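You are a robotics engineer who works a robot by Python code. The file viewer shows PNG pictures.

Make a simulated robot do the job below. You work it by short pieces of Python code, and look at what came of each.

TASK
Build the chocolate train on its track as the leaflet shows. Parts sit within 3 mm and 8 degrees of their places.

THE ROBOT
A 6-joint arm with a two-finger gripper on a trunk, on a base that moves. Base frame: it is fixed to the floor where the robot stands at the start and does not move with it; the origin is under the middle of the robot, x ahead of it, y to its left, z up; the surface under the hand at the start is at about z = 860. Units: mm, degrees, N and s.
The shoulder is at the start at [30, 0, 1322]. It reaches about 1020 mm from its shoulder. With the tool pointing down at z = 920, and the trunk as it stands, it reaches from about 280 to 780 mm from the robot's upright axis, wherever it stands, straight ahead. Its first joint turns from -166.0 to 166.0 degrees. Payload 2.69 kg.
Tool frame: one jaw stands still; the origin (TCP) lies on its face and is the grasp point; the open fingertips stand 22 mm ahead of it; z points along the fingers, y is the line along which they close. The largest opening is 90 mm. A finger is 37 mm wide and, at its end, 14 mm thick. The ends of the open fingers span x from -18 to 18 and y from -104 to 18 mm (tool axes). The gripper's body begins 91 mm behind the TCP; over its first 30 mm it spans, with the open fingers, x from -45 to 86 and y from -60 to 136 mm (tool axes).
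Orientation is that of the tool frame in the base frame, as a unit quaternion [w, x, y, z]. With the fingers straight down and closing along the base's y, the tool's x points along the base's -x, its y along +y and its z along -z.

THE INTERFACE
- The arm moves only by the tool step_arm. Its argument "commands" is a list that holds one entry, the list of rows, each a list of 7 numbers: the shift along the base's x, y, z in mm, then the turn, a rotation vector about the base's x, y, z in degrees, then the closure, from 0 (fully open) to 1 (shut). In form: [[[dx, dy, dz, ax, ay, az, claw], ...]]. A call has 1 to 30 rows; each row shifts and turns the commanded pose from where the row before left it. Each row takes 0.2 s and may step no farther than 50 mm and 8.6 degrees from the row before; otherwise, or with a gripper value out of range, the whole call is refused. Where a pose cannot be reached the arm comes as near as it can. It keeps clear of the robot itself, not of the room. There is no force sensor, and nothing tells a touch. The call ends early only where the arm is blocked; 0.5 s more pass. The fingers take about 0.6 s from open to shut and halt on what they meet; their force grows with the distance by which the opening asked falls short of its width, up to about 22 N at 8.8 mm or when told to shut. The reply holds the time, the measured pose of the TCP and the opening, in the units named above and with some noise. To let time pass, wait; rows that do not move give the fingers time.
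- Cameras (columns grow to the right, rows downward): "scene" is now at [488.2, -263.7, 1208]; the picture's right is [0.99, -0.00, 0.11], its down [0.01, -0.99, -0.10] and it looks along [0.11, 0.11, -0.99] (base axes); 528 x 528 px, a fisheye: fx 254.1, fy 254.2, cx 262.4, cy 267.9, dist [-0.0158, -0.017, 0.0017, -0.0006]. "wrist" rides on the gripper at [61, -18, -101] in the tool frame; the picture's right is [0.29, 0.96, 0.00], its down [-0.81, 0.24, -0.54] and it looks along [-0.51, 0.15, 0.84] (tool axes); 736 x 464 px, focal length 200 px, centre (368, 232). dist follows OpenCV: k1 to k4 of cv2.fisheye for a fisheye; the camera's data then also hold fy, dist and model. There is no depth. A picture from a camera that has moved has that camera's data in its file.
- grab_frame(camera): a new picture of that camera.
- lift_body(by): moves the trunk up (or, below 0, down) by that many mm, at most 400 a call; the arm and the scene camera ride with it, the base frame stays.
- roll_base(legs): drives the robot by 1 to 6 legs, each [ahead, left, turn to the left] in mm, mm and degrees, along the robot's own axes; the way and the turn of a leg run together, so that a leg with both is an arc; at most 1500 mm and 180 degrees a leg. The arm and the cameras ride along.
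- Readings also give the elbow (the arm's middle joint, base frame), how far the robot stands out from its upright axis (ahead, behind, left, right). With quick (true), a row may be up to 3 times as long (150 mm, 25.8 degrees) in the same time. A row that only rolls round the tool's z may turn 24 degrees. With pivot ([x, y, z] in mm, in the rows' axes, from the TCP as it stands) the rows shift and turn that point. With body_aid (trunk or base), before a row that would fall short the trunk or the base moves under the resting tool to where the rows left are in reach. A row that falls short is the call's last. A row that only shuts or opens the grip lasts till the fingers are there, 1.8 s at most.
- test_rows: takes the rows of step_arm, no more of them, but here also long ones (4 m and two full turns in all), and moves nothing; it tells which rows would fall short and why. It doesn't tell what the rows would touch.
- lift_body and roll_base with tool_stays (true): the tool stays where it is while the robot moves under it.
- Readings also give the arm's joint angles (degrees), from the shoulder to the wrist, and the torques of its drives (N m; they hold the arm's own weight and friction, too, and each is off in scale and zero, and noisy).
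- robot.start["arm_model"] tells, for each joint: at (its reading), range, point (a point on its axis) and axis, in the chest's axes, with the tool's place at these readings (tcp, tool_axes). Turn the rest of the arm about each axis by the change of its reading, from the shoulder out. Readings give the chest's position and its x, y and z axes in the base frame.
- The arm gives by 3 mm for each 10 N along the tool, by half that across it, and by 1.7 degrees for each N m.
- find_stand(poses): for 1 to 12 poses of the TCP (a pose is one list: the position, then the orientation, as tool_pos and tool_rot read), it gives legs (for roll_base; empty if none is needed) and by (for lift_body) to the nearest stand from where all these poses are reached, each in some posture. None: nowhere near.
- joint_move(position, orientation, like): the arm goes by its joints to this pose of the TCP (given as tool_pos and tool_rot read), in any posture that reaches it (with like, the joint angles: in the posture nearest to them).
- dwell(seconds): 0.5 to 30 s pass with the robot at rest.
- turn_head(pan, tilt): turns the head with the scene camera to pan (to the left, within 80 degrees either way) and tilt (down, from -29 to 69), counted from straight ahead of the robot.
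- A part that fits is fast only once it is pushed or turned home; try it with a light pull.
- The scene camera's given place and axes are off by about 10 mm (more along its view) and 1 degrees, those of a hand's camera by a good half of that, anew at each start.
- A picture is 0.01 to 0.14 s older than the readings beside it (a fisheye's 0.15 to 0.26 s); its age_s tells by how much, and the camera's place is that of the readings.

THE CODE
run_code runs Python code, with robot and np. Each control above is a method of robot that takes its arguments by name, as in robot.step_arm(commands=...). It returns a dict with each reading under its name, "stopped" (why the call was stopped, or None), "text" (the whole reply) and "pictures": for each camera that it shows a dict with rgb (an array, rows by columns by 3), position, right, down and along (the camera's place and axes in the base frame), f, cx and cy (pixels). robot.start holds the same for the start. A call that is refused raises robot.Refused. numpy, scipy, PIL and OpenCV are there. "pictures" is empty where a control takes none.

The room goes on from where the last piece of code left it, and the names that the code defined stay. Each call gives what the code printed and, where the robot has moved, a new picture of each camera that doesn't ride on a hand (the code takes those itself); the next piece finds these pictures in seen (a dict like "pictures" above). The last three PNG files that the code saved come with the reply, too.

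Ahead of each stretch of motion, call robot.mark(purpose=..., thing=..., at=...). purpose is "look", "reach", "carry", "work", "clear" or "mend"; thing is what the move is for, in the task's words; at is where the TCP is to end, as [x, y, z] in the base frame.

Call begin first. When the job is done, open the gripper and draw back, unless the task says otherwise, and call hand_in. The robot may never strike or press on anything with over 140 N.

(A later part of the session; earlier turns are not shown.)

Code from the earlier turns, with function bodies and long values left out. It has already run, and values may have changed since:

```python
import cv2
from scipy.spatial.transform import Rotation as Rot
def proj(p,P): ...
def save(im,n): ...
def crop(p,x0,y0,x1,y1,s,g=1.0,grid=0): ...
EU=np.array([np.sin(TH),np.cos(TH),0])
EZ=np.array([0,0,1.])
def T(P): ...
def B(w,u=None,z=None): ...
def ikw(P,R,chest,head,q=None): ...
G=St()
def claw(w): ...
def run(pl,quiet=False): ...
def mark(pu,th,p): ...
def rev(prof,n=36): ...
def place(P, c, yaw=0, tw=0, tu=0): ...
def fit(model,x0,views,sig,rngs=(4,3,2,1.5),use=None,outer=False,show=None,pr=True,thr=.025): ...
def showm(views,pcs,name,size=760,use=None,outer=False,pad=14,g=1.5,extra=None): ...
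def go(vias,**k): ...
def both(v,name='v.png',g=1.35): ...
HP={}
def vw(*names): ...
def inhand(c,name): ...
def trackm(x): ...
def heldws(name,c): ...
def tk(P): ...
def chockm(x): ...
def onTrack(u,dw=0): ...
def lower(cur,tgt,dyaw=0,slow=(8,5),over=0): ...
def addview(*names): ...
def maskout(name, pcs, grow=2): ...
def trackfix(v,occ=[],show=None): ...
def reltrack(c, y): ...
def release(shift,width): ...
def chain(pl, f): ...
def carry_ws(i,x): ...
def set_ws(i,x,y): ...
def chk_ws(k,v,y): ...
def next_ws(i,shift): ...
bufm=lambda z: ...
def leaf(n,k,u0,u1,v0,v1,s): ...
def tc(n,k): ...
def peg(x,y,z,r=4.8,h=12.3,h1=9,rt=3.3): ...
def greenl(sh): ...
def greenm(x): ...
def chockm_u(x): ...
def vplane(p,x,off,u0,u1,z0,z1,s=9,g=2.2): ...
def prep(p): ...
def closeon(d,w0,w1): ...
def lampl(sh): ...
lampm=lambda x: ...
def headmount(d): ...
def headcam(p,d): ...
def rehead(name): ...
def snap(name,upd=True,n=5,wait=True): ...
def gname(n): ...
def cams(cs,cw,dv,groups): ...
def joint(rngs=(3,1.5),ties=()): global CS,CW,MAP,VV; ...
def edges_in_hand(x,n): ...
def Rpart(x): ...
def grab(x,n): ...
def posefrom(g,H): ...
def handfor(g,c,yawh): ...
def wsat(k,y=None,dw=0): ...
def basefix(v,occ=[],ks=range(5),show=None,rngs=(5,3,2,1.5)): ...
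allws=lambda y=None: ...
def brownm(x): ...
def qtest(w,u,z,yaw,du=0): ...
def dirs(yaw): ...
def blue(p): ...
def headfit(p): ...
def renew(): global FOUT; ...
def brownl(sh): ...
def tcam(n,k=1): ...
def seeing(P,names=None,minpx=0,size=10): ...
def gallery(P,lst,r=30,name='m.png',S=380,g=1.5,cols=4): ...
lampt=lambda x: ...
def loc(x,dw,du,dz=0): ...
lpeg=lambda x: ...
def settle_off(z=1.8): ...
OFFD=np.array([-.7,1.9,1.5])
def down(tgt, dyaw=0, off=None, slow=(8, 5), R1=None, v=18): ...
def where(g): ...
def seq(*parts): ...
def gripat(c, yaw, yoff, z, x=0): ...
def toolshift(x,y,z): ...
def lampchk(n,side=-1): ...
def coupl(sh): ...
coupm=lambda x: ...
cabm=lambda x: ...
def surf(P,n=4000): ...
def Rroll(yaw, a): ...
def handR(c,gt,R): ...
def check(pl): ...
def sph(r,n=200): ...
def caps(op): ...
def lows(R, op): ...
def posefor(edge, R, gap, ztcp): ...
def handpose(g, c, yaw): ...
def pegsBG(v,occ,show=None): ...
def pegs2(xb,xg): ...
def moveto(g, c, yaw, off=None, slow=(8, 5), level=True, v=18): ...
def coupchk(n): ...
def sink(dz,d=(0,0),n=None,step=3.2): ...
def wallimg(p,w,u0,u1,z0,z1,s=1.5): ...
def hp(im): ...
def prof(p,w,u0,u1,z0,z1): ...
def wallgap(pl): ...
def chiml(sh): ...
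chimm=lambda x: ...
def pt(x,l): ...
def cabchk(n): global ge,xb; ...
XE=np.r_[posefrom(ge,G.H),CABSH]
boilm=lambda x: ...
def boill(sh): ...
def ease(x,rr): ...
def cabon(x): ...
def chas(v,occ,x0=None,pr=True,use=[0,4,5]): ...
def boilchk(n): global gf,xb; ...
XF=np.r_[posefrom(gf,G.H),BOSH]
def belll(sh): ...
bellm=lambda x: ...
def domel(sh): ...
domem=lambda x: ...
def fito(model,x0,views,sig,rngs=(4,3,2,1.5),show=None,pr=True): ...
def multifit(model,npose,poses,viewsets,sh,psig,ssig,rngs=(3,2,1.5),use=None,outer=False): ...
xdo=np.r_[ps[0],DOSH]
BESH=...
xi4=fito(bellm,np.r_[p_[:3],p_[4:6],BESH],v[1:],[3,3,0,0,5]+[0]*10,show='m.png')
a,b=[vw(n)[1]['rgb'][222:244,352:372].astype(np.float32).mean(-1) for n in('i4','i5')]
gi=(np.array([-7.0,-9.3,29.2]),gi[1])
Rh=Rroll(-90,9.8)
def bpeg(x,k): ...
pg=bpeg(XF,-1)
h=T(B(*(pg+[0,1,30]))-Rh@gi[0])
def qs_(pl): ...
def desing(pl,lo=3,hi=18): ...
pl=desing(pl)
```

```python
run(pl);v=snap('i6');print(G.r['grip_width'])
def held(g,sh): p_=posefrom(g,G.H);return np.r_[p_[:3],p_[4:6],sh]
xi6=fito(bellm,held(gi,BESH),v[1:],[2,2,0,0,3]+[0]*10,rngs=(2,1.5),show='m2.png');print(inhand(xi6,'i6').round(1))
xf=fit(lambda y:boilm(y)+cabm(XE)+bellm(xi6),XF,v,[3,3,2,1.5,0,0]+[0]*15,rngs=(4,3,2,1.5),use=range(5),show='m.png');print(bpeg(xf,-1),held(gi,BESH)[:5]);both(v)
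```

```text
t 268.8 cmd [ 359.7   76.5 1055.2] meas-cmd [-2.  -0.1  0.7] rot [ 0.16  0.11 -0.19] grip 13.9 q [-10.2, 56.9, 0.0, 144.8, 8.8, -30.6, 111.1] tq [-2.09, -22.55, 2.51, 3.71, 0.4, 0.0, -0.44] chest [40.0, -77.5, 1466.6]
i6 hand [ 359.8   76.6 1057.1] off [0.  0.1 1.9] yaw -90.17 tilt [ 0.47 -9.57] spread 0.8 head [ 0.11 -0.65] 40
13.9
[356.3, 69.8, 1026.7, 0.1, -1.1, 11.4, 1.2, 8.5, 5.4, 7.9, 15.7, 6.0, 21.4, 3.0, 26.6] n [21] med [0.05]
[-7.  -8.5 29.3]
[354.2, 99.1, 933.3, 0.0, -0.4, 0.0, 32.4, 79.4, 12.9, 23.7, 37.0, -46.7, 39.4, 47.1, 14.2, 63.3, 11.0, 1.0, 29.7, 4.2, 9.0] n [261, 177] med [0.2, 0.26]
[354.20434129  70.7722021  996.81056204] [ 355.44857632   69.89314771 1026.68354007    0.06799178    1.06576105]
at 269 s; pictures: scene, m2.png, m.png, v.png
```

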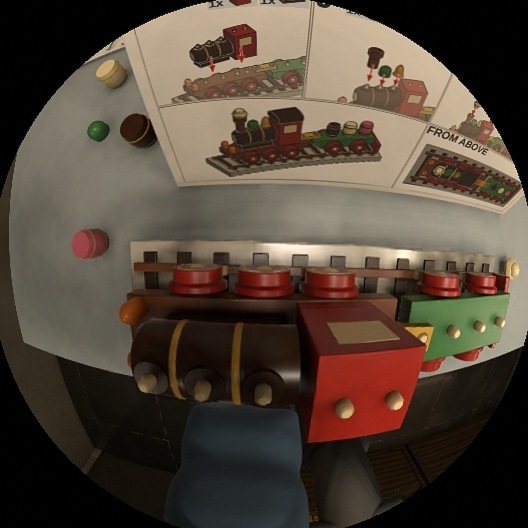

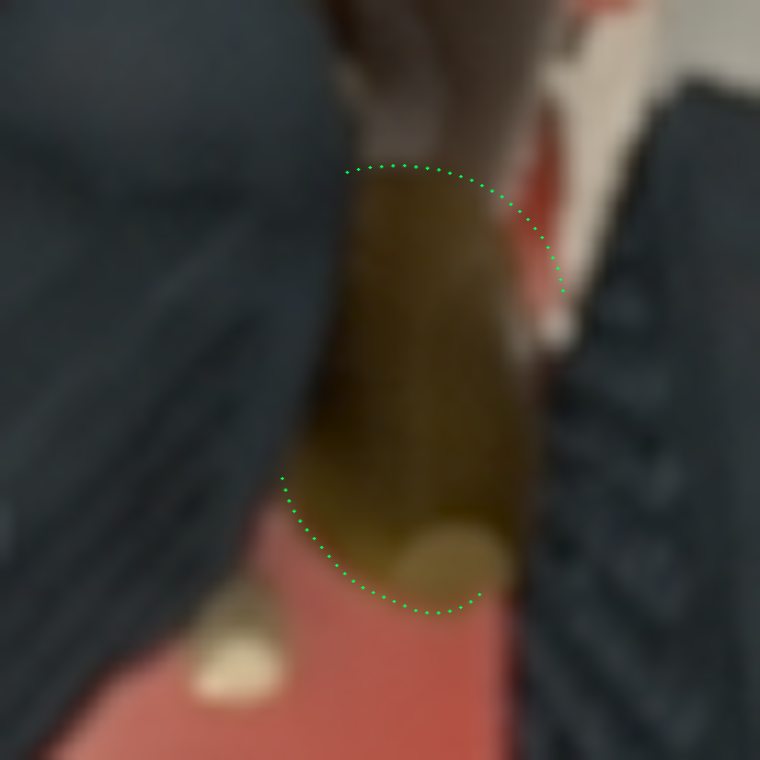

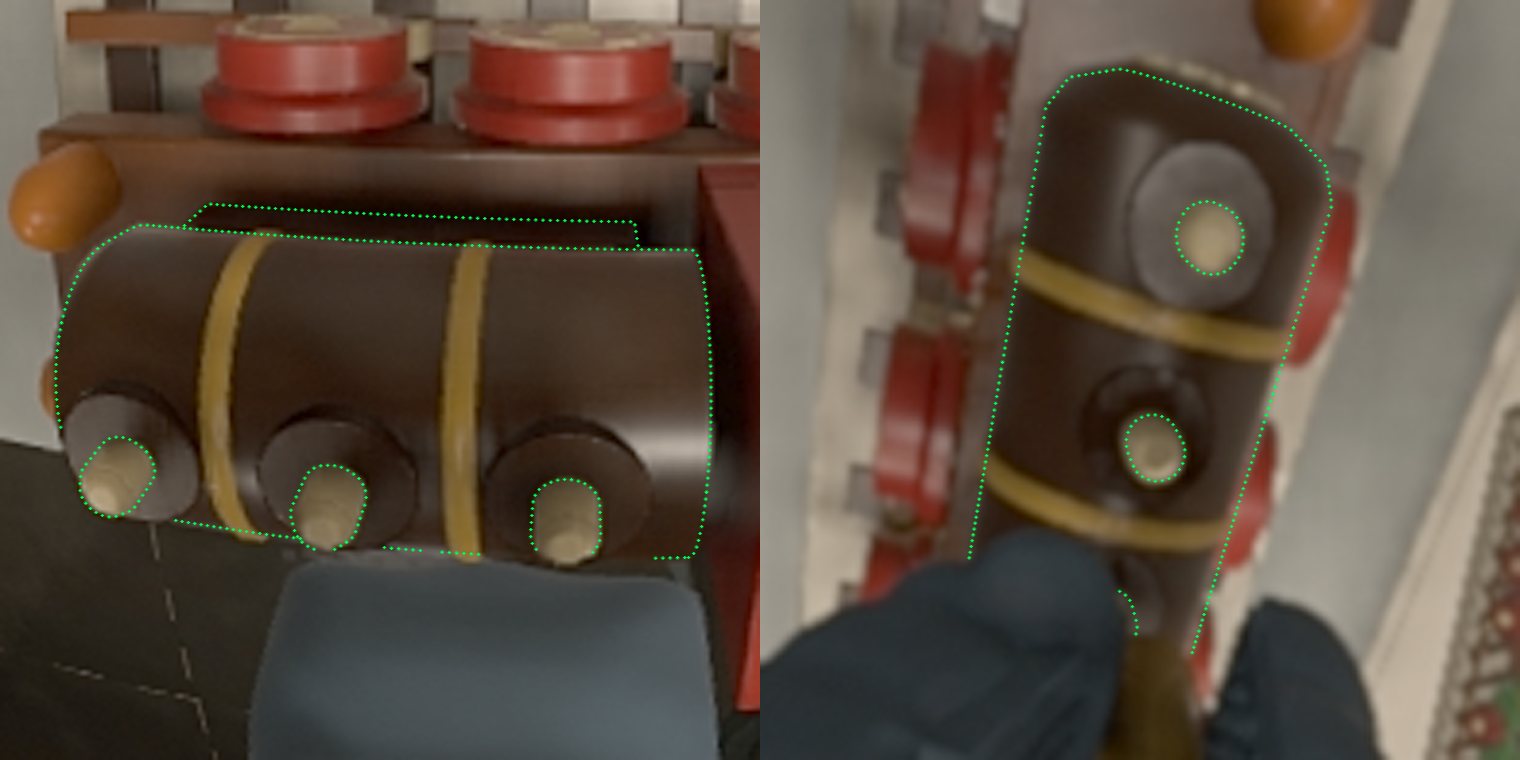

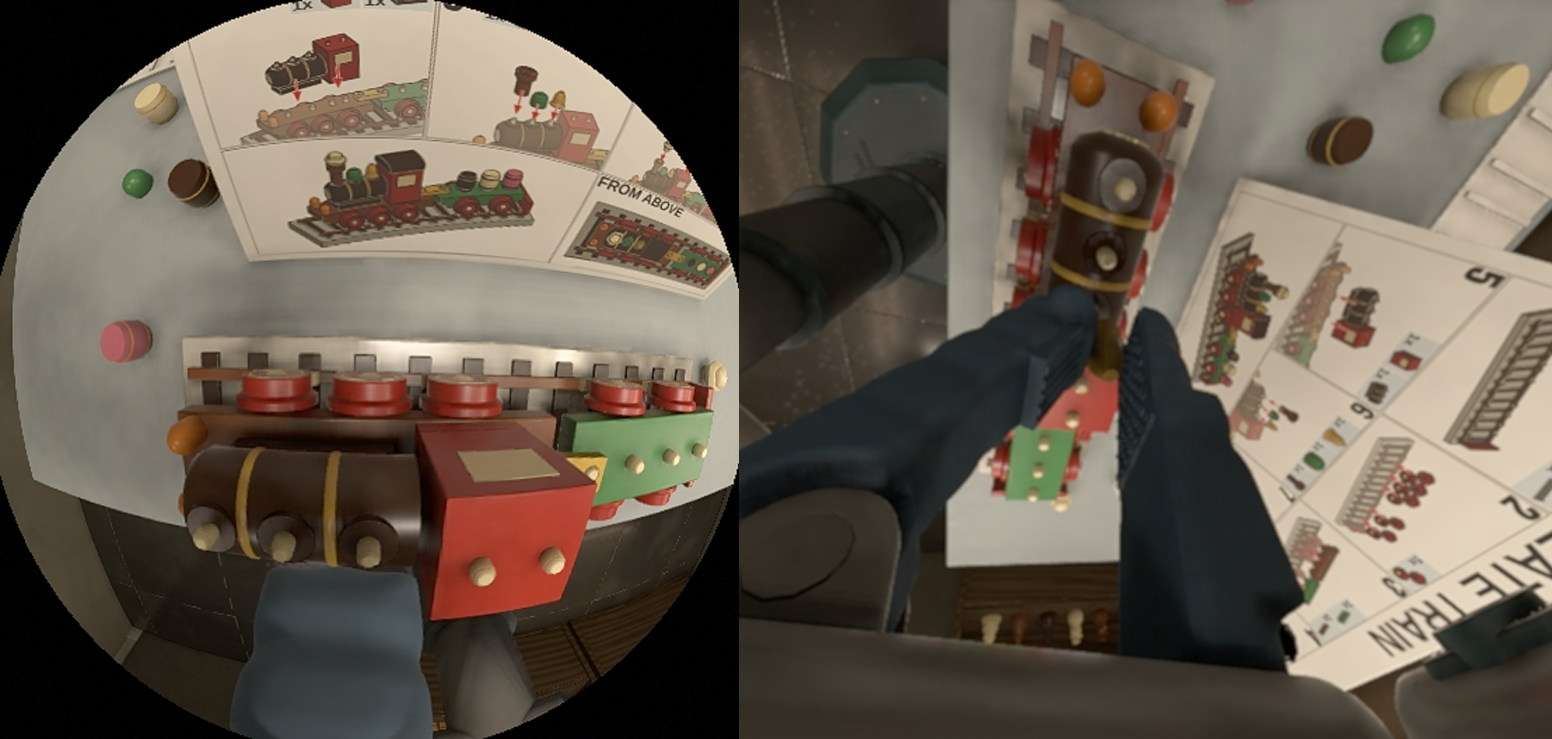

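```python
def ovl(n,pcs,x0=335,y0=180,x1=395,y1=250,s=11,g=2.6,k=1):
    p=vw(n)[k];im=np.ascontiguousarray(crop(p,x0,y0,x1,y1,s,g,grid=10))
    for P in pcs:
        for a in proj(p,P): cv2.circle(im,tuple((((a-[x0,y0]+.5)*s-.5)*16).astype(int)),20,(0,255,80),-1,cv2.LINE_AA,4)
    return im
def rings(x,prof): return [place(rev([pr],40),x[:3],0,x[3],x[4]) for pr in prof]
prof_=[(11.35,1),(7.86,15.7),(3.0,26.6)]
P,R=G.H;ims=[crop(v[1],335,180,395,250,11,2.6,grid=10)]
c=T(P+R@np.array([-7,-11,29.2]));ims.append(ovl('i6',rings(np.r_[c,0,5.5],prof_)))
save(np.hstack(ims),'m.png')
```

```text
at 269 s; pictures: m.png
```

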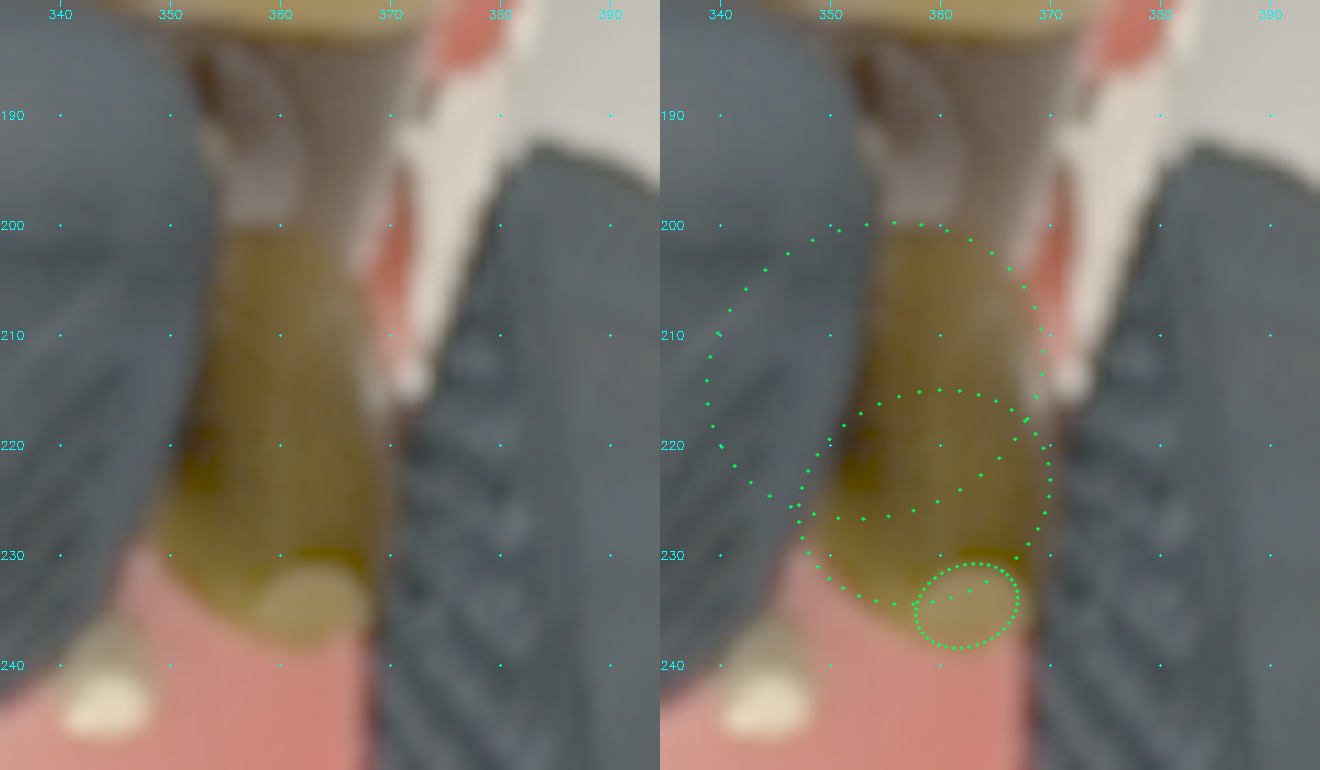

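```python
gi=grab(np.r_[c,0,0,5.8],'i6');pg=bpeg(xf,-1)
def aimround(g,c,dR=np.eye(3),off=None,slow=(8,5)):
    Rw=dR@G.H[1];h=T(B(*c)-Rw@g[0]);return down(h,off=off,slow=slow,R1=dR@G.R)
dR=Rot.from_rotvec(np.radians(-2.2)*EU).as_matrix()
pl=aimround(gi,pg+[-.2,-.2,12.5],dR,off=[-.6,1.4,1.8])
def topchk(n,g,model,sh,k,occ=[],show='m.png'):
    global xf
    v=snap(n);x=held(g,sh)
    xf=fit(lambda y:boilm(y)+cabm(XE)+model(x)+occ,xf,v,[2,2,2,1,0,0]+[0]*15,rngs=(3,2,1.5),use=range(5))
    showm(v,boilm(xf)+model(x)+occ,show);e=x[:3]-bpeg(xf,k);print('err',e.round(2),'tilt',x[3:5].round(1),'grip',G.r['grip_width']);return e
if check(pl): run(pl);e=topchk('i7',gi,bellm,BESH,-1);save(ovl('i7',rings(held(gi,BESH),prof_)),'m2.png')
```

```text
rows 4 hand-leaflet 121 arm axis-leaflet 344 ikerr 0.0 max|q4| 10 q end [-11.  61. 143.  10. -35. 111.] | every row is in reach
t 270.6 cmd [ 359.4   75.9 1038.4] meas-cmd [0.8 0.6 1. ] rot [ 0.15  0.33 -0.06] grip 13.9 q [-11.0, 60.8, 0.0, 143.9, 9.8, -35.5, 111.3] tq [-2.38, -21.84, 2.36, 4.42, 0.43, -0.1, -0.41] chest [40.2, -77.7, 1466.6]
i7 hand [ 359.6   77.1 1039.3] off [0.2 1.2 0.9] yaw -90.20 tilt [  0.38 -11.76] spread 0.7 head [ 0.15 -0.66] 48
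[354.4, 99.4, 933.2, -0.2, -0.4, 0.0, 32.4, 79.4, 12.9, 23.7, 37.0, -46.7, 39.4, 47.1, 14.2, 63.3, 11.0, 1.0, 29.7, 4.2, 9.0] n [210, 158] med [0.19, 0.31]
err [ 0.46 -0.73 11.77] tilt [-0.1  3.6] grip 13.9
at 271 s; pictures: scene, m.png, m2.png
```

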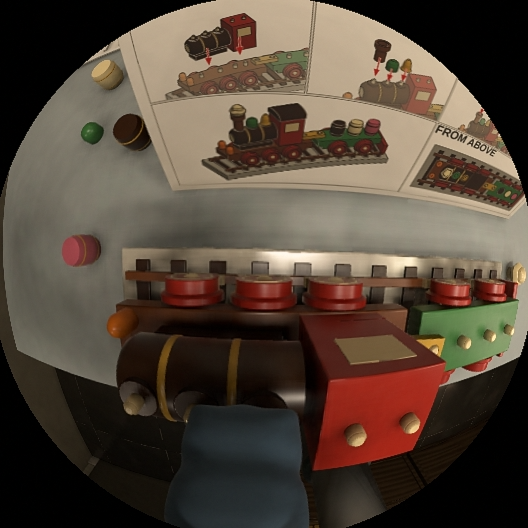

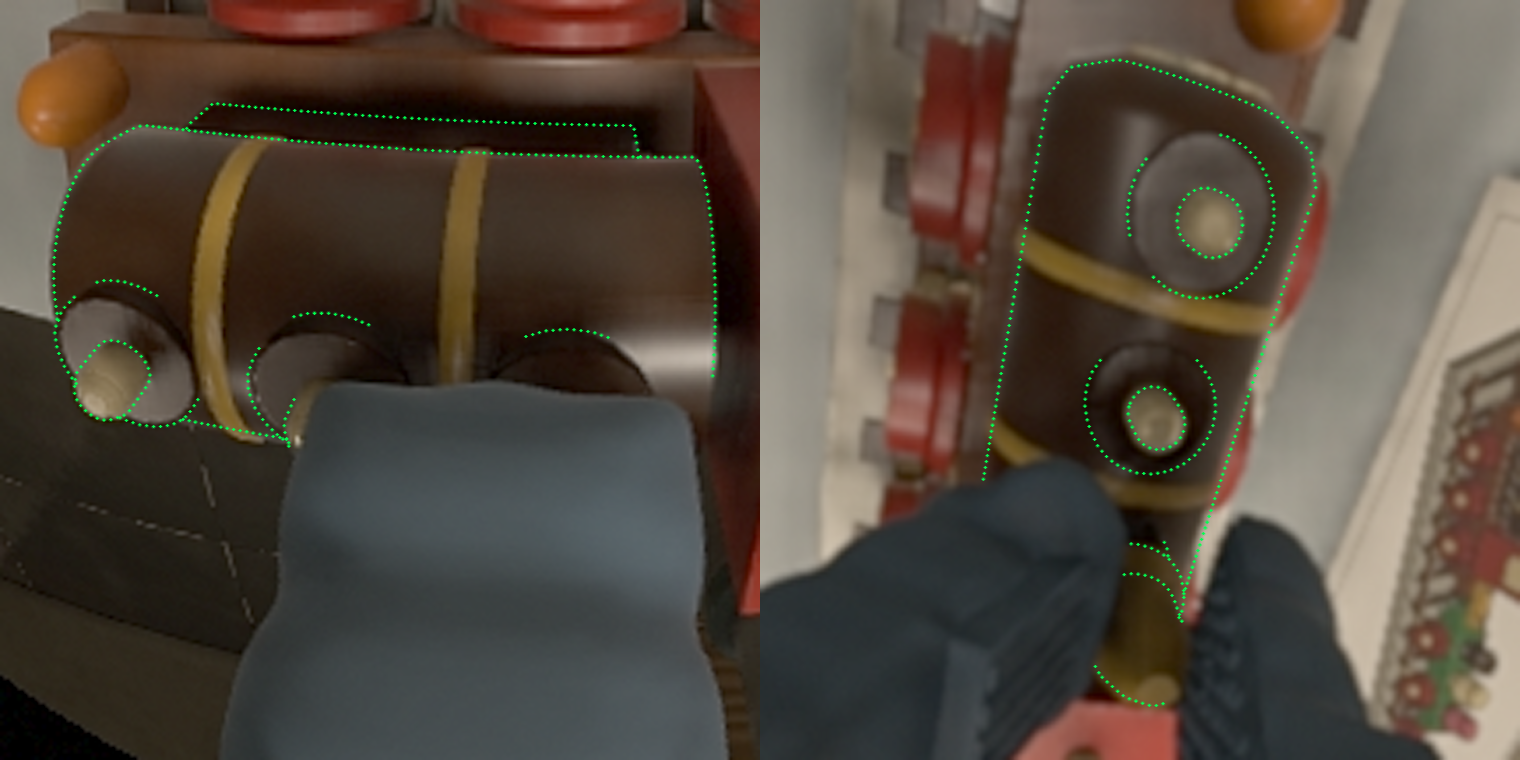

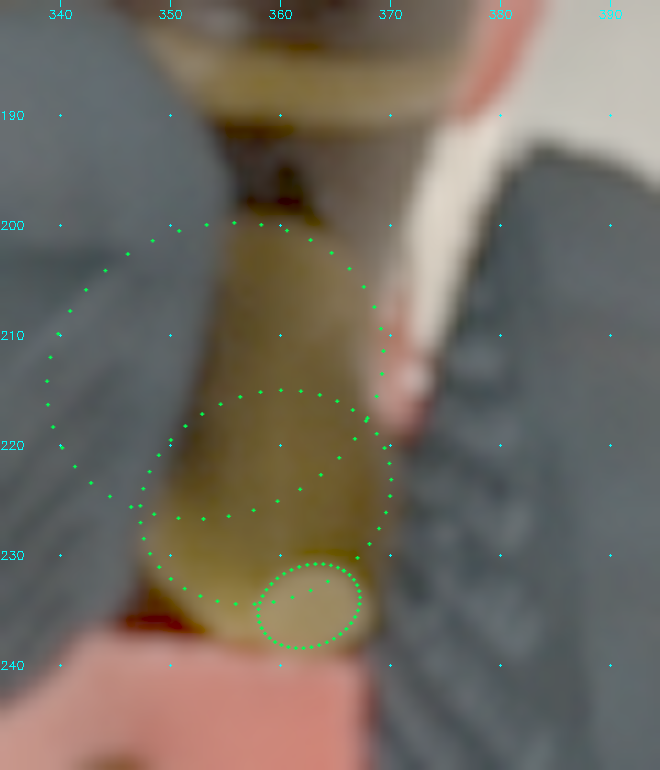

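```python
sink(6.8,(-.3,.6));e=topchk('i8',gi,bellm,BESH,-1);save(np.hstack([ovl(n,rings(np.r_[(lambda p:np.r_[p[:3],p[4:6]])(posefrom(gi,HP[n]))],prof_)) for n in('i7','i8')]),'m2.png')
```

```text
t 272.6 cmd [ 359.1   76.5 1031.6] meas-cmd [-1.3  0.9  0.9] rot [ 0.15  0.33 -0.06] grip 13.9 q [-11.6, 62.0, 0.0, 143.3, 9.9, -36.1, 111.9] tq [-1.73, -21.73, 2.05, 5.21, 0.41, -0.28, -0.42] chest [40.1, -77.6, 1466.6]
i8 hand [ 358.1   78.1 1033. ] off [-1.   1.6  1.4] yaw -90.21 tilt [  0.33 -11.74] spread 1.1 head [ 0.15 -0.65] 48
[354.4, 99.2, 933.1, -0.0, -0.4, 0.0, 32.4, 79.4, 12.9, 23.7, 37.0, -46.7, 39.4, 47.1, 14.2, 63.3, 11.0, 1.0, 29.7, 4.2, 9.0] n [215, 149] med [0.2, 0.29]
err [-1.14  0.33  5.57] tilt [-0.1  3.6] grip 13.9
at 273 s; pictures: scene, m.png, m2.png
```

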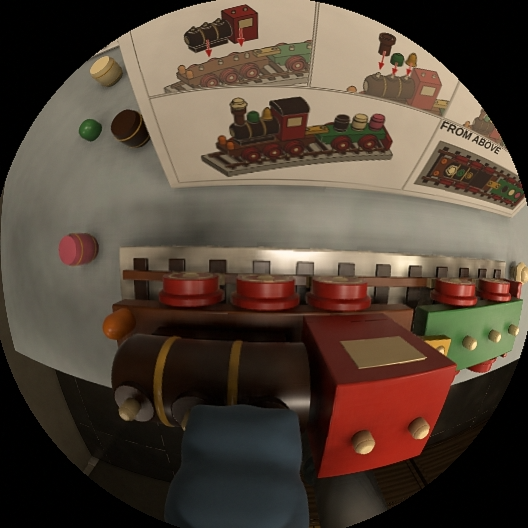

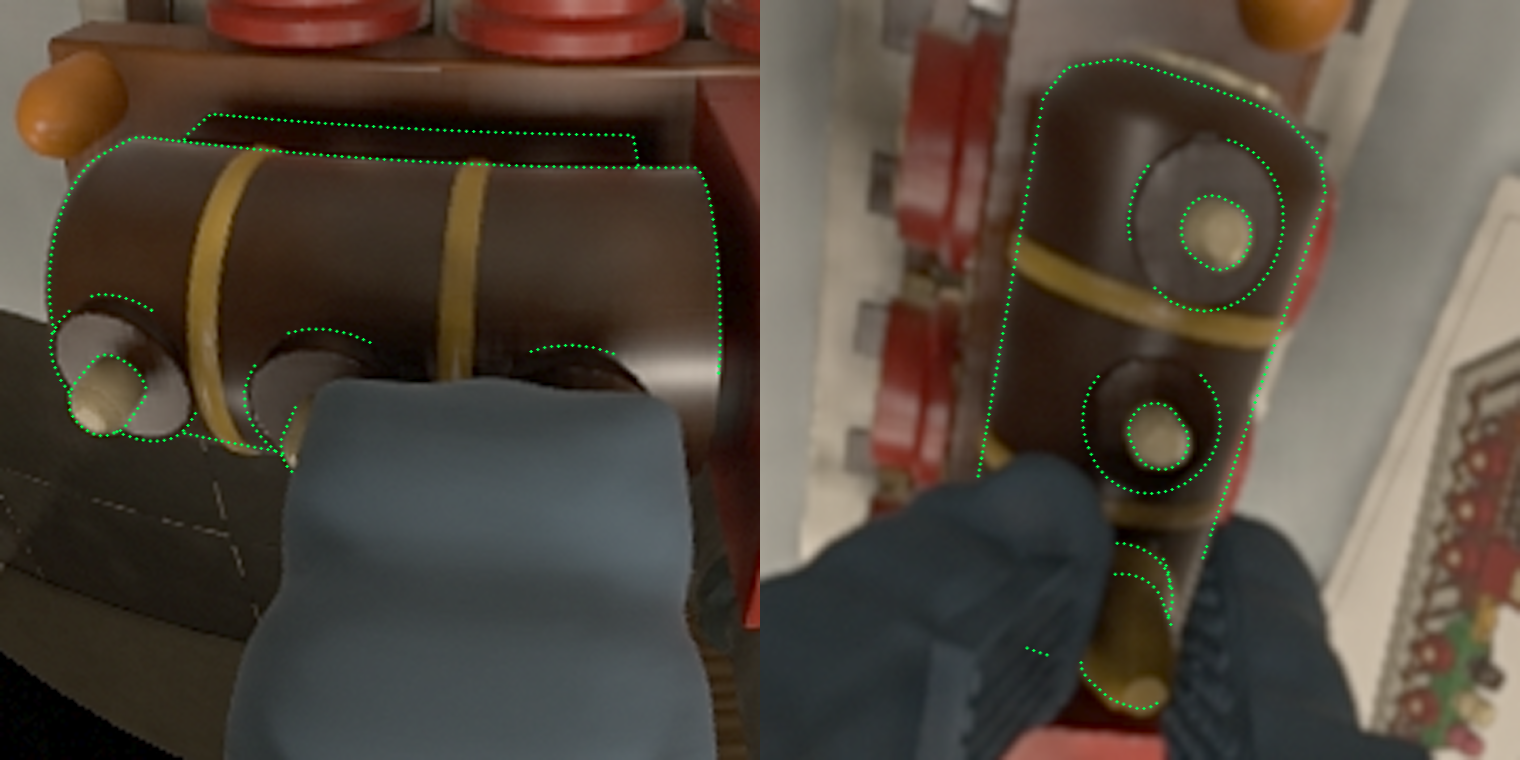

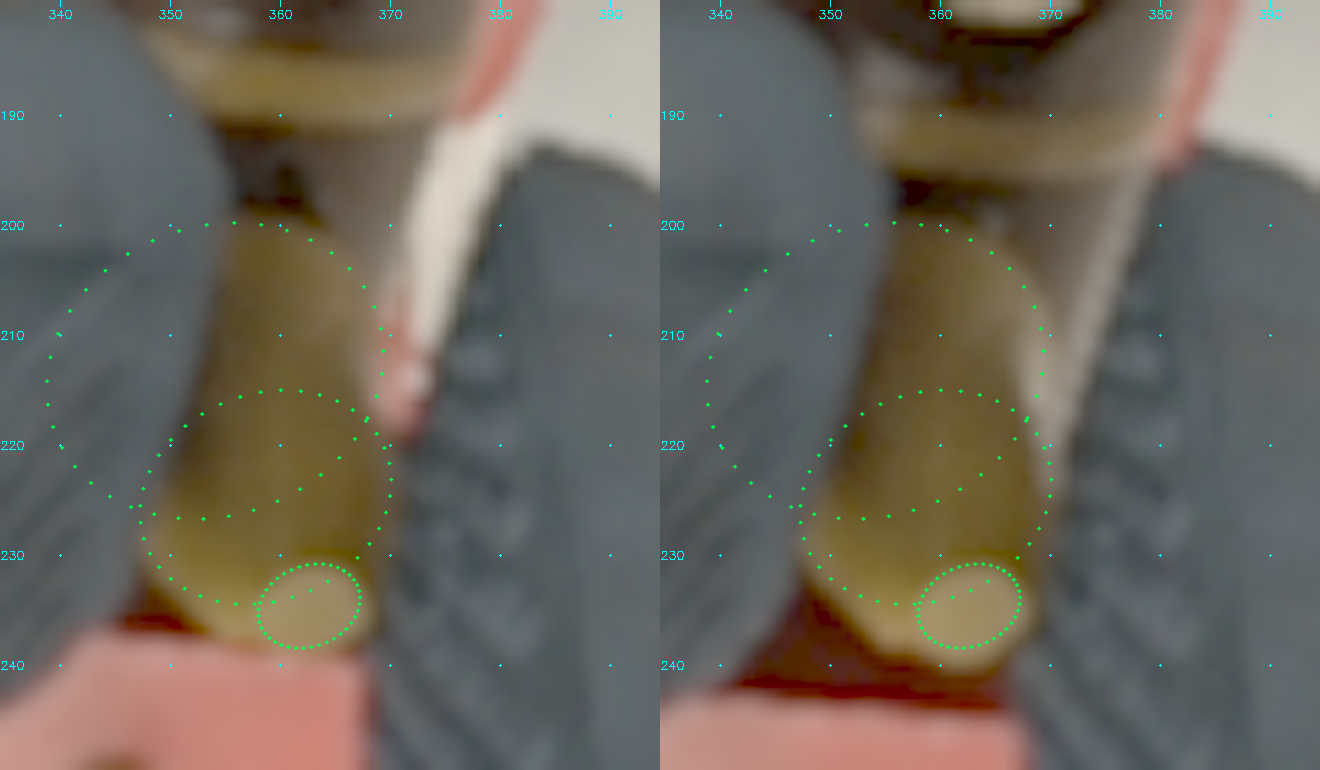

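```python
sink(4.9,(.8,-.3));e=topchk('i9',gi,bellm,BESH,-1)
if e[2]<1.8:
    mark('clear','yellow bell',T(G.H[0])+[0,0,35])
    run([(G.P,G.R,claw(19)),(G.P+B(2.2,0,1),G.R,claw(25))]);v=snap('i10')
    xi=fito(bellm,np.r_[bpeg(xf,-1),0,0,BESH],v[1:],[2,2,0,0,0]+[0]*10,rngs=(3,2,1.5),show='m2.png');print(xi[:3]-bpeg(xf,-1))
```

```text
t 274.0 cmd [ 359.9   76.2 1026.7] meas-cmd [-1.8  0.9  0.5] rot [ 0.15  0.33 -0.06] grip 13.9 q [-11.3, 63.0, 0.0, 142.7, 9.7, -36.4, 111.8] tq [-1.15, -22.24, 2.46, 4.89, 0.24, -0.25, -0.48] chest [40.1, -77.6, 1466.6]
i9 hand [ 358.9   77.6 1027.8] off [-1.1  1.4  1.1] yaw -90.20 tilt [  0.32 -11.71] spread 1.3 head [ 0.14 -0.65] 50
[354.3, 99.5, 933.5, 0.2, -0.4, 0.0, 32.4, 79.4, 12.9, 23.7, 37.0, -46.7, 39.4, 47.1, 14.2, 63.3, 11.0, 1.0, 29.7, 4.2, 9.0] n [226, 158] med [0.18, 0.33]
err [-0.44 -0.43 -0.06] tilt [-0.1  3.7] grip 13.9
t 275.7 cmd [ 362.1   76.2 1027.7] meas-cmd [-1.2  0.6  0.1] rot [ 0.05  0.4  -0.07] grip 25.3 q [-11.0, 62.6, 0.0, 142.6, 9.8, -35.8, 111.3] tq [-1.82, -22.04, 2.36, 4.69, 0.42, -0.24, -0.43] chest [40.2, -77.7, 1466.6]
i10 hand [ 361.1   76.9 1028.7] off [-1.   0.7  1. ] yaw -90.17 tilt [  0.22 -11.64] spread 0.9 head [ 0.14 -0.65] 47
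[353.3, 71.4, 997.0, 0.0, 0.0, 11.4, 1.2, 8.5, 5.4, 7.9, 15.7, 6.0, 21.4, 3.0, 26.6] n [44] med [0.21]
[-1.18300681  0.16314192  0.        ]
at 276 s; pictures: scene, m.png, m2.png
```

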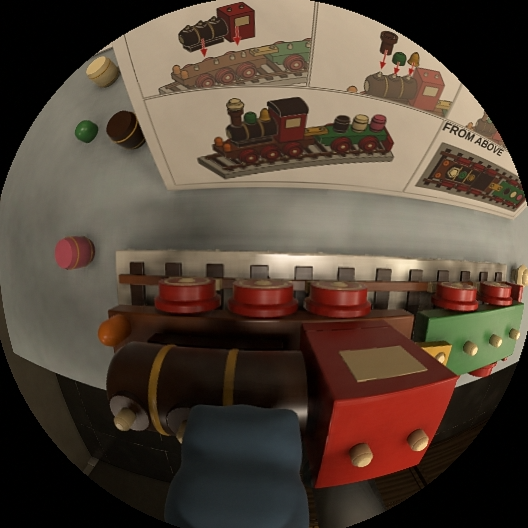

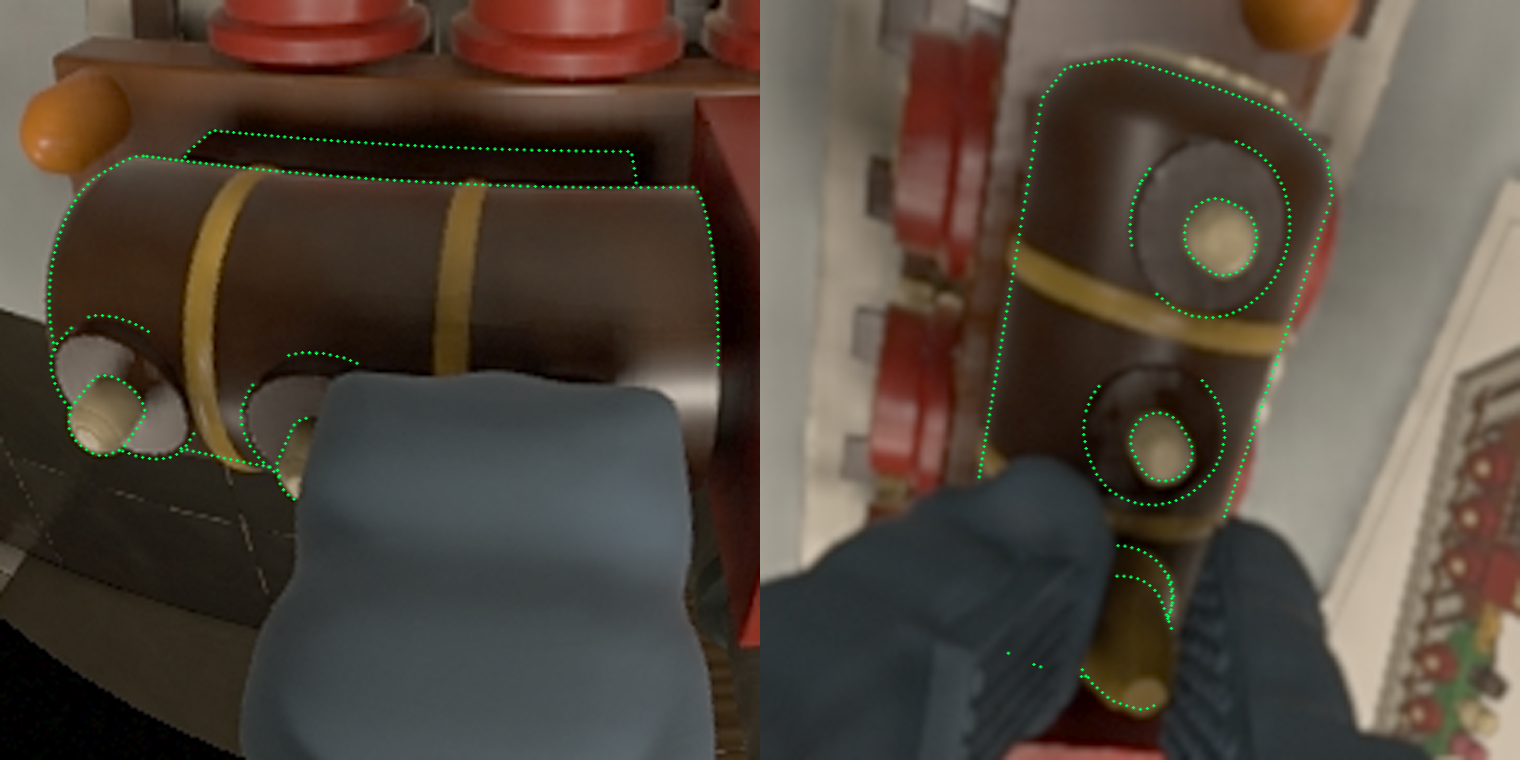

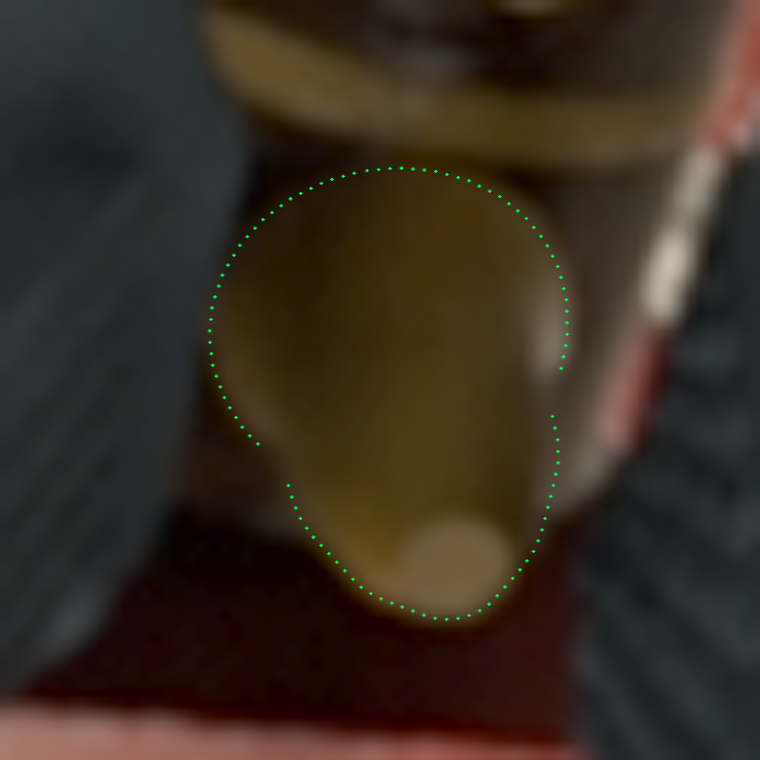

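```python
XF2=xf.copy();XF2[:4]=[354.3,99.2,933.1,0]
XI=np.r_[353.5,71.2,996.6,0,0,BESH]
Rd=Rroll(-90,1);h=posefor(xdo[:3],Rd,11.7+3.8,858.5+25.5)+[0,3,0];print(h)
G.off=B(*OFFD)
pl=desing(go([(360,78,1072),(385,250,1050),(h[0],h[1],985),(h[0],h[1],938)],yaw=-90,R1=Rd,rspan=(.08,.4),width=35,rad=45,cspan=(.2,.7),vstart=(15,10),v=45,acc=15))
ok=check(pl);print(qs_(pl),[T(p).round().tolist() for p,R,c in pl[:5]])
if ok:
    mark('reach','green dome',h);run(pl);v=snap('j1')
    xj1=fito(domem,xdo,v,[3,3,1.5,0,0,.3,1,.5,1,.5,1,1],show='m.png')
```

```text
[567.28177351 269.12793593 884.        ]
rows 13 hand-leaflet 52 arm axis-leaflet 133 ikerr 0.0 max|q4| 14 q end [-15.  78.  82.  -1.  19. 125.] | every row is in reach
[[143, 10, -35, 111], [144, 10, -34, 111], [144, 12, -31, 111], [140, 14, -22, 113], [132, 5, -10, 123], [125, -8, -1, 140], [117, 2, 4, 131], [110, 0, 8, 130], [102, -1, 12, 129], [94, -1, 17, 127], [86, -1, 19, 125], [83, -1, 20, 125], [82, -1, 19, 125]] [[362.0, 76.0, 1036.0], [362.0, 78.0, 1046.0], [363.0, 92.0, 1062.0], [368.0, 128.0, 1064.0], [375.0, 172.0, 1058.0]]
t 279.9 cmd [568.  267.2 936.5] meas-cmd [-1.3  0.6  1.8] rot [ 0.11  0.36 -0.38] grip 35.1 q [-15.2, 77.2, 0.0, 83.1, -0.9, 18.9, 125.1] tq [-2.16, -32.43, 2.23, -3.09, 0.2, 0.11, -0.44] chest [42.6, -76.3, 1465.7]
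j1 hand [566.8 268.7 938.1] off [-1.2  1.4  1.6] yaw -90.40 tilt [ 0.36 -0.72] spread 0.9 head [ 0.01 -0.67] 49
[552.3, 266.8, 858.4, 0.0, 0.0, 11.8, 12.6, 9.8, 19.0, 5.4, 22.5, 24.3] n [80, 46] med [0.08, 0.2]
at 280 s; pictures: scene, m.png
```

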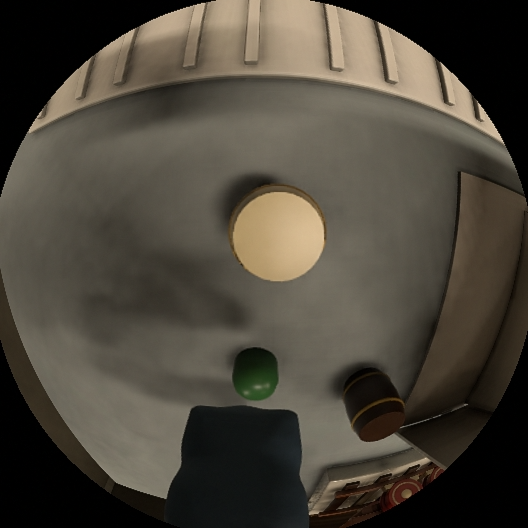

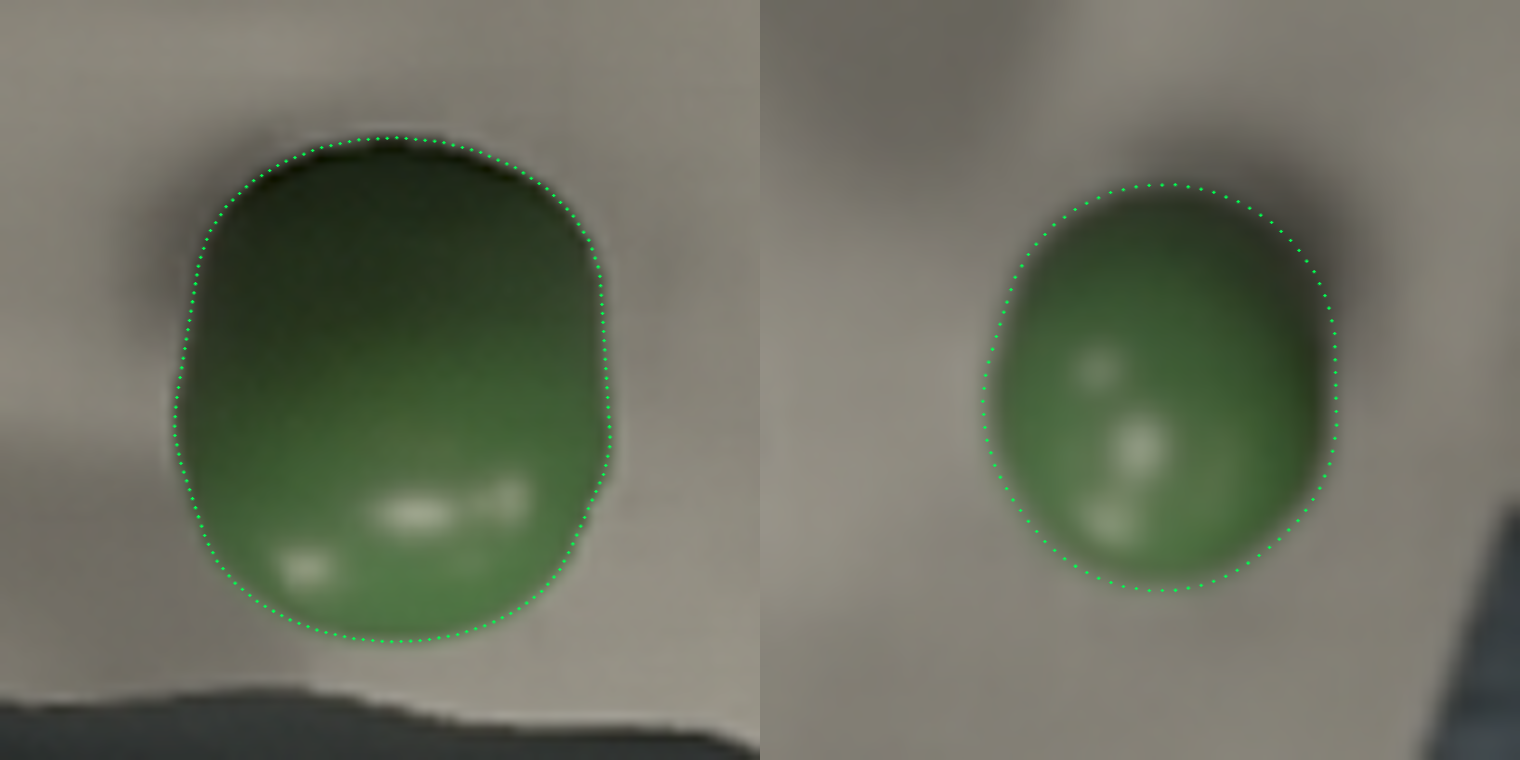

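```python
DOSH=xj1[5:].copy()
h=posefor(xj1[:3],G.H[1],11.75+3.6,xj1[2]+25.6)+[0,3,0]
pl=down(h,off=[-.9,2.0,2.2],R1=G.R,slow=(8,5))
if check(pl):
    run(pl);v=snap('j2')
    xj2=fito(domem,xj1,v[1:],[3,3,0,0,0]+[0]*7,show='m.png');print(inhand(xj2,'j2').round(1))
```

```text
rows 6 hand-leaflet 58 arm axis-leaflet 119 ikerr 0.0 max|q4| 1 q end [-15.  86.  75.  -1.  19. 125.] | every row is in reach
t 282.0 cmd [568.2 267.5 881.8] meas-cmd [-0.7  1.3  0.6] rot [ 0.04  0.27 -0.28] grip 35.1 q [-15.2, 84.9, 0.0, 75.7, -1.0, 18.6, 125.3] tq [-1.33, -33.14, 2.24, -3.05, 0.24, 0.03, -0.46] chest [42.6, -76.3, 1465.7]
j2 hand [568.  270.5 882.6] off [-0.3  3.   0.8] yaw -90.43 tilt [ 0.33 -0.73] spread 0.4 head [ 0.01 -0.67] 11
[552.6, 267.3, 858.4, 0.0, 0.0, 11.8, 12.6, 9.8, 19.0, 5.4, 22.5, 24.3] n [63] med [0.22]
[ -3.4 -15.7  24. ]
at 282 s; pictures: scene, m.png
```

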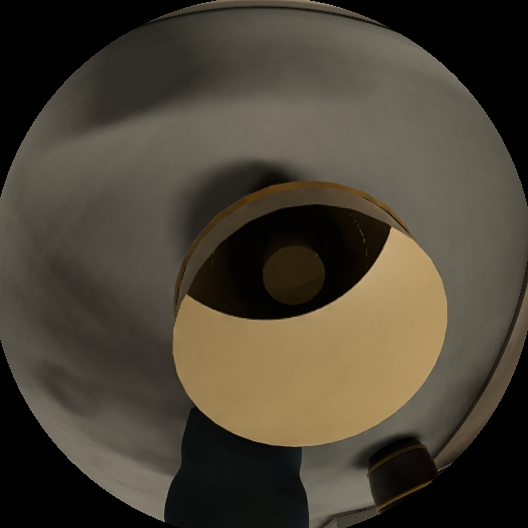

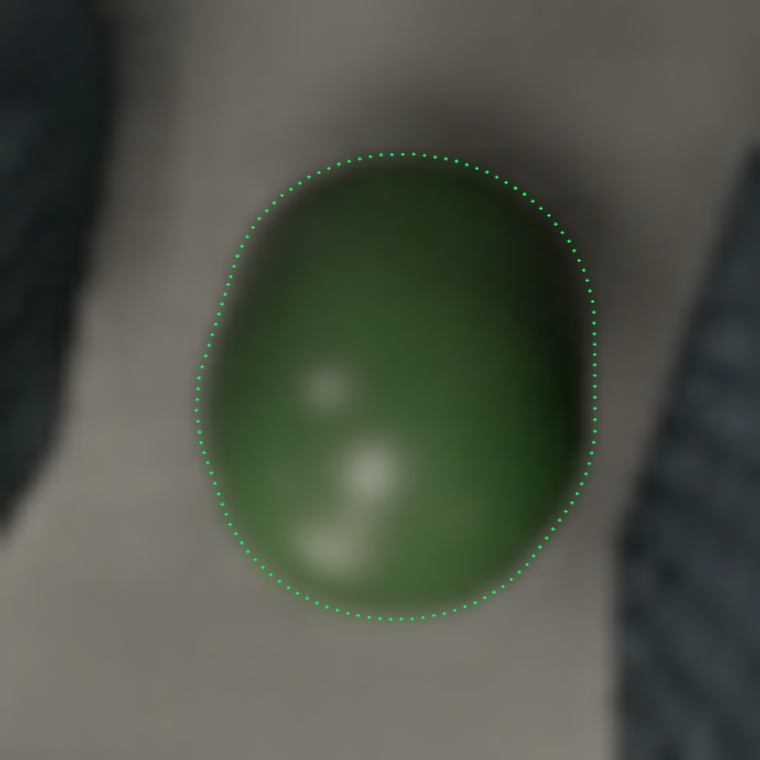

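```python
d=toolshift(0,-4.4,0);d[2]=-.3
closeon(d,31,18.5)
v=snap('j3')
xj3=fito(domem,xj2,v[1:],[3,3,0,0,3]+[0]*7,show='m.png');print(inhand(xj3,'j3').round(1))
```

```text
t 284.0 cmd [563.8 267.5 881.5] meas-cmd [-1.6  2.7  0.1] rot [ 0.04  0.27 -0.28] grip 22.9 q [-15.5, 84.8, 0.0, 76.4, -1.1, 18.1, 125.6] tq [-1.77, -31.55, 2.53, -3.28, 0.41, 0.15, -0.51] chest [42.5, -76.4, 1465.7]
j3 hand [562.7 270.1 882.7] off [-1.1  2.5  1.1] yaw -90.35 tilt [ 0.31 -0.61] spread 0.7 head [ 0.01 -0.67] 10
[551.6, 267.8, 858.4, 0.0, -0.3, 11.8, 12.6, 9.8, 19.0, 5.4, 22.5, 24.3] n [38] med [0.09]
[ -2.5 -11.4  24.1]
at 284 s; pictures: scene, m.png
```

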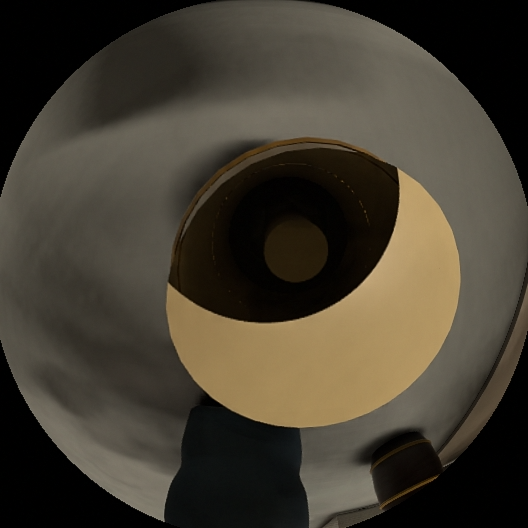

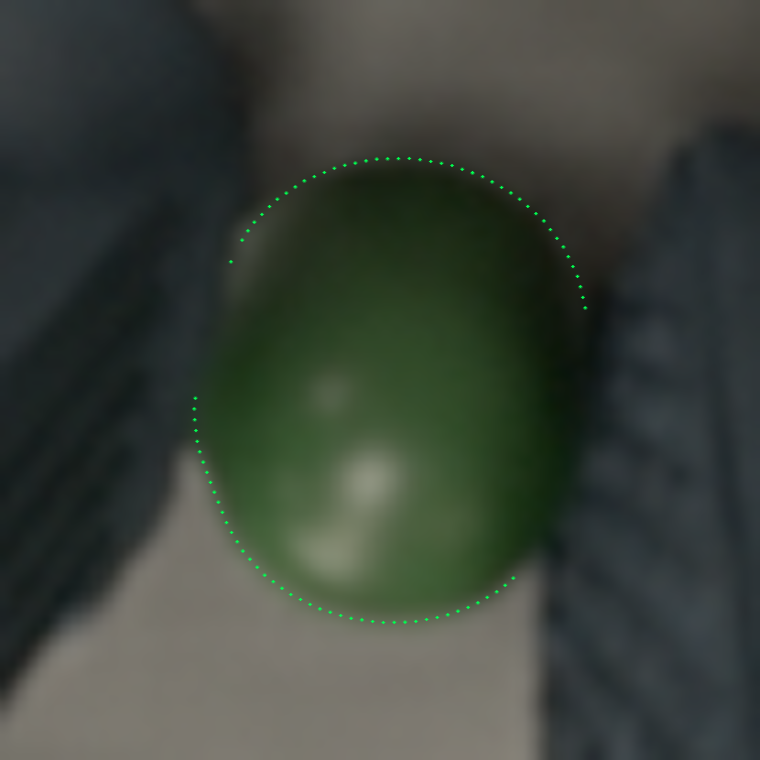

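```python
gj=grab(np.r_[xj3[:3],0,0,0],'j3');gj=(np.array([-2.8,-11.4,24.1]),gj[1])
Rh=Rroll(-90,1);pg=bpeg(XF2,0);h=T(B(*(pg+[0,0,32]))-Rh@gj[0]);print(pg,h)
G.off=B(*OFFD)
pl=desing(go([(562,270,975),(385,250,1062),(h[0],h[1]+12,1064),h],yaw=-90,R1=Rh,rad=55,v=44,acc=14,vstart=(6,6)))
if check(pl):
    mark('carry','green dome',h-[0,0,32]);run(pl)
    occ6=bellm(XI);xf=XF2.copy()
    e=topchk('j4',gj,domem,DOSH,0,occ6)
    x_=fito(domem,held(gj,DOSH),vw('j4')[1:],[2,2,0,0,3]+[0]*7,rngs=(2,1.5),show='m2.png');print(inhand(x_,'j4').round(1))
    xi=fito(bellm,XI,vw('j4')[:1],[2,2,0,0,0]+[0]*10,rngs=(3,2,1.5));print(xi[:3]-bpeg(xf,-1))
```

```text
[354.3270018  100.58479921 996.40072404] [ 365.30466253  103.38479921 1052.69601093]
rows 13 hand-leaflet 54 arm axis-leaflet 122 ikerr 0.0 max|q4| 6 q end [-10.  56. 138.   1. -14. 117.] | every row is in reach
t 287.8 cmd [ 366.   101.5 1051.2] meas-cmd [-1.7 -0.3  0.3] rot [ 0.07  0.11 -0.12] grip 22.9 q [-10.5, 55.4, 0.0, 138.0, 1.1, -14.3, 118.2] tq [-2.09, -23.06, 2.09, 2.2, 0.28, 0.18, -0.45] chest [41.2, -77.1, 1465.5]
j4 hand [ 364.8  102.1 1052.4] off [-1.2  0.6  1.2] yaw -90.18 tilt [ 0.32 -0.83] spread 0.9 head [ 0.07 -0.65] 42
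[354.5, 99.5, 933.4, 0.5, -0.4, 0.0, 32.4, 79.4, 12.9, 23.7, 37.0, -46.7, 39.4, 47.1, 14.2, 63.3, 11.0, 1.0, 29.7, 4.2, 9.0] n [237, 110] med [0.2, 0.24]
err [-0.74 -1.43 31.4 ] tilt [ 0.  -0.2] grip 22.9
[353.3, 99.2, 1028.1, 0.0, 4.6, 11.8, 12.6, 9.8, 19.0, 5.4, 22.5, 24.3] n [39] med [0.15]
[ -3.  -11.9  24.1]
[354.6, 71.2, 996.6, 0.0, 0.0, 11.4, 1.2, 8.5, 5.4, 7.9, 15.7, 6.0, 21.4, 3.0, 26.6] n [69] med [0.16]
[-0.21708237  0.05055481 -0.31557371]
at 288 s; pictures: scene, m.png, m2.png
```

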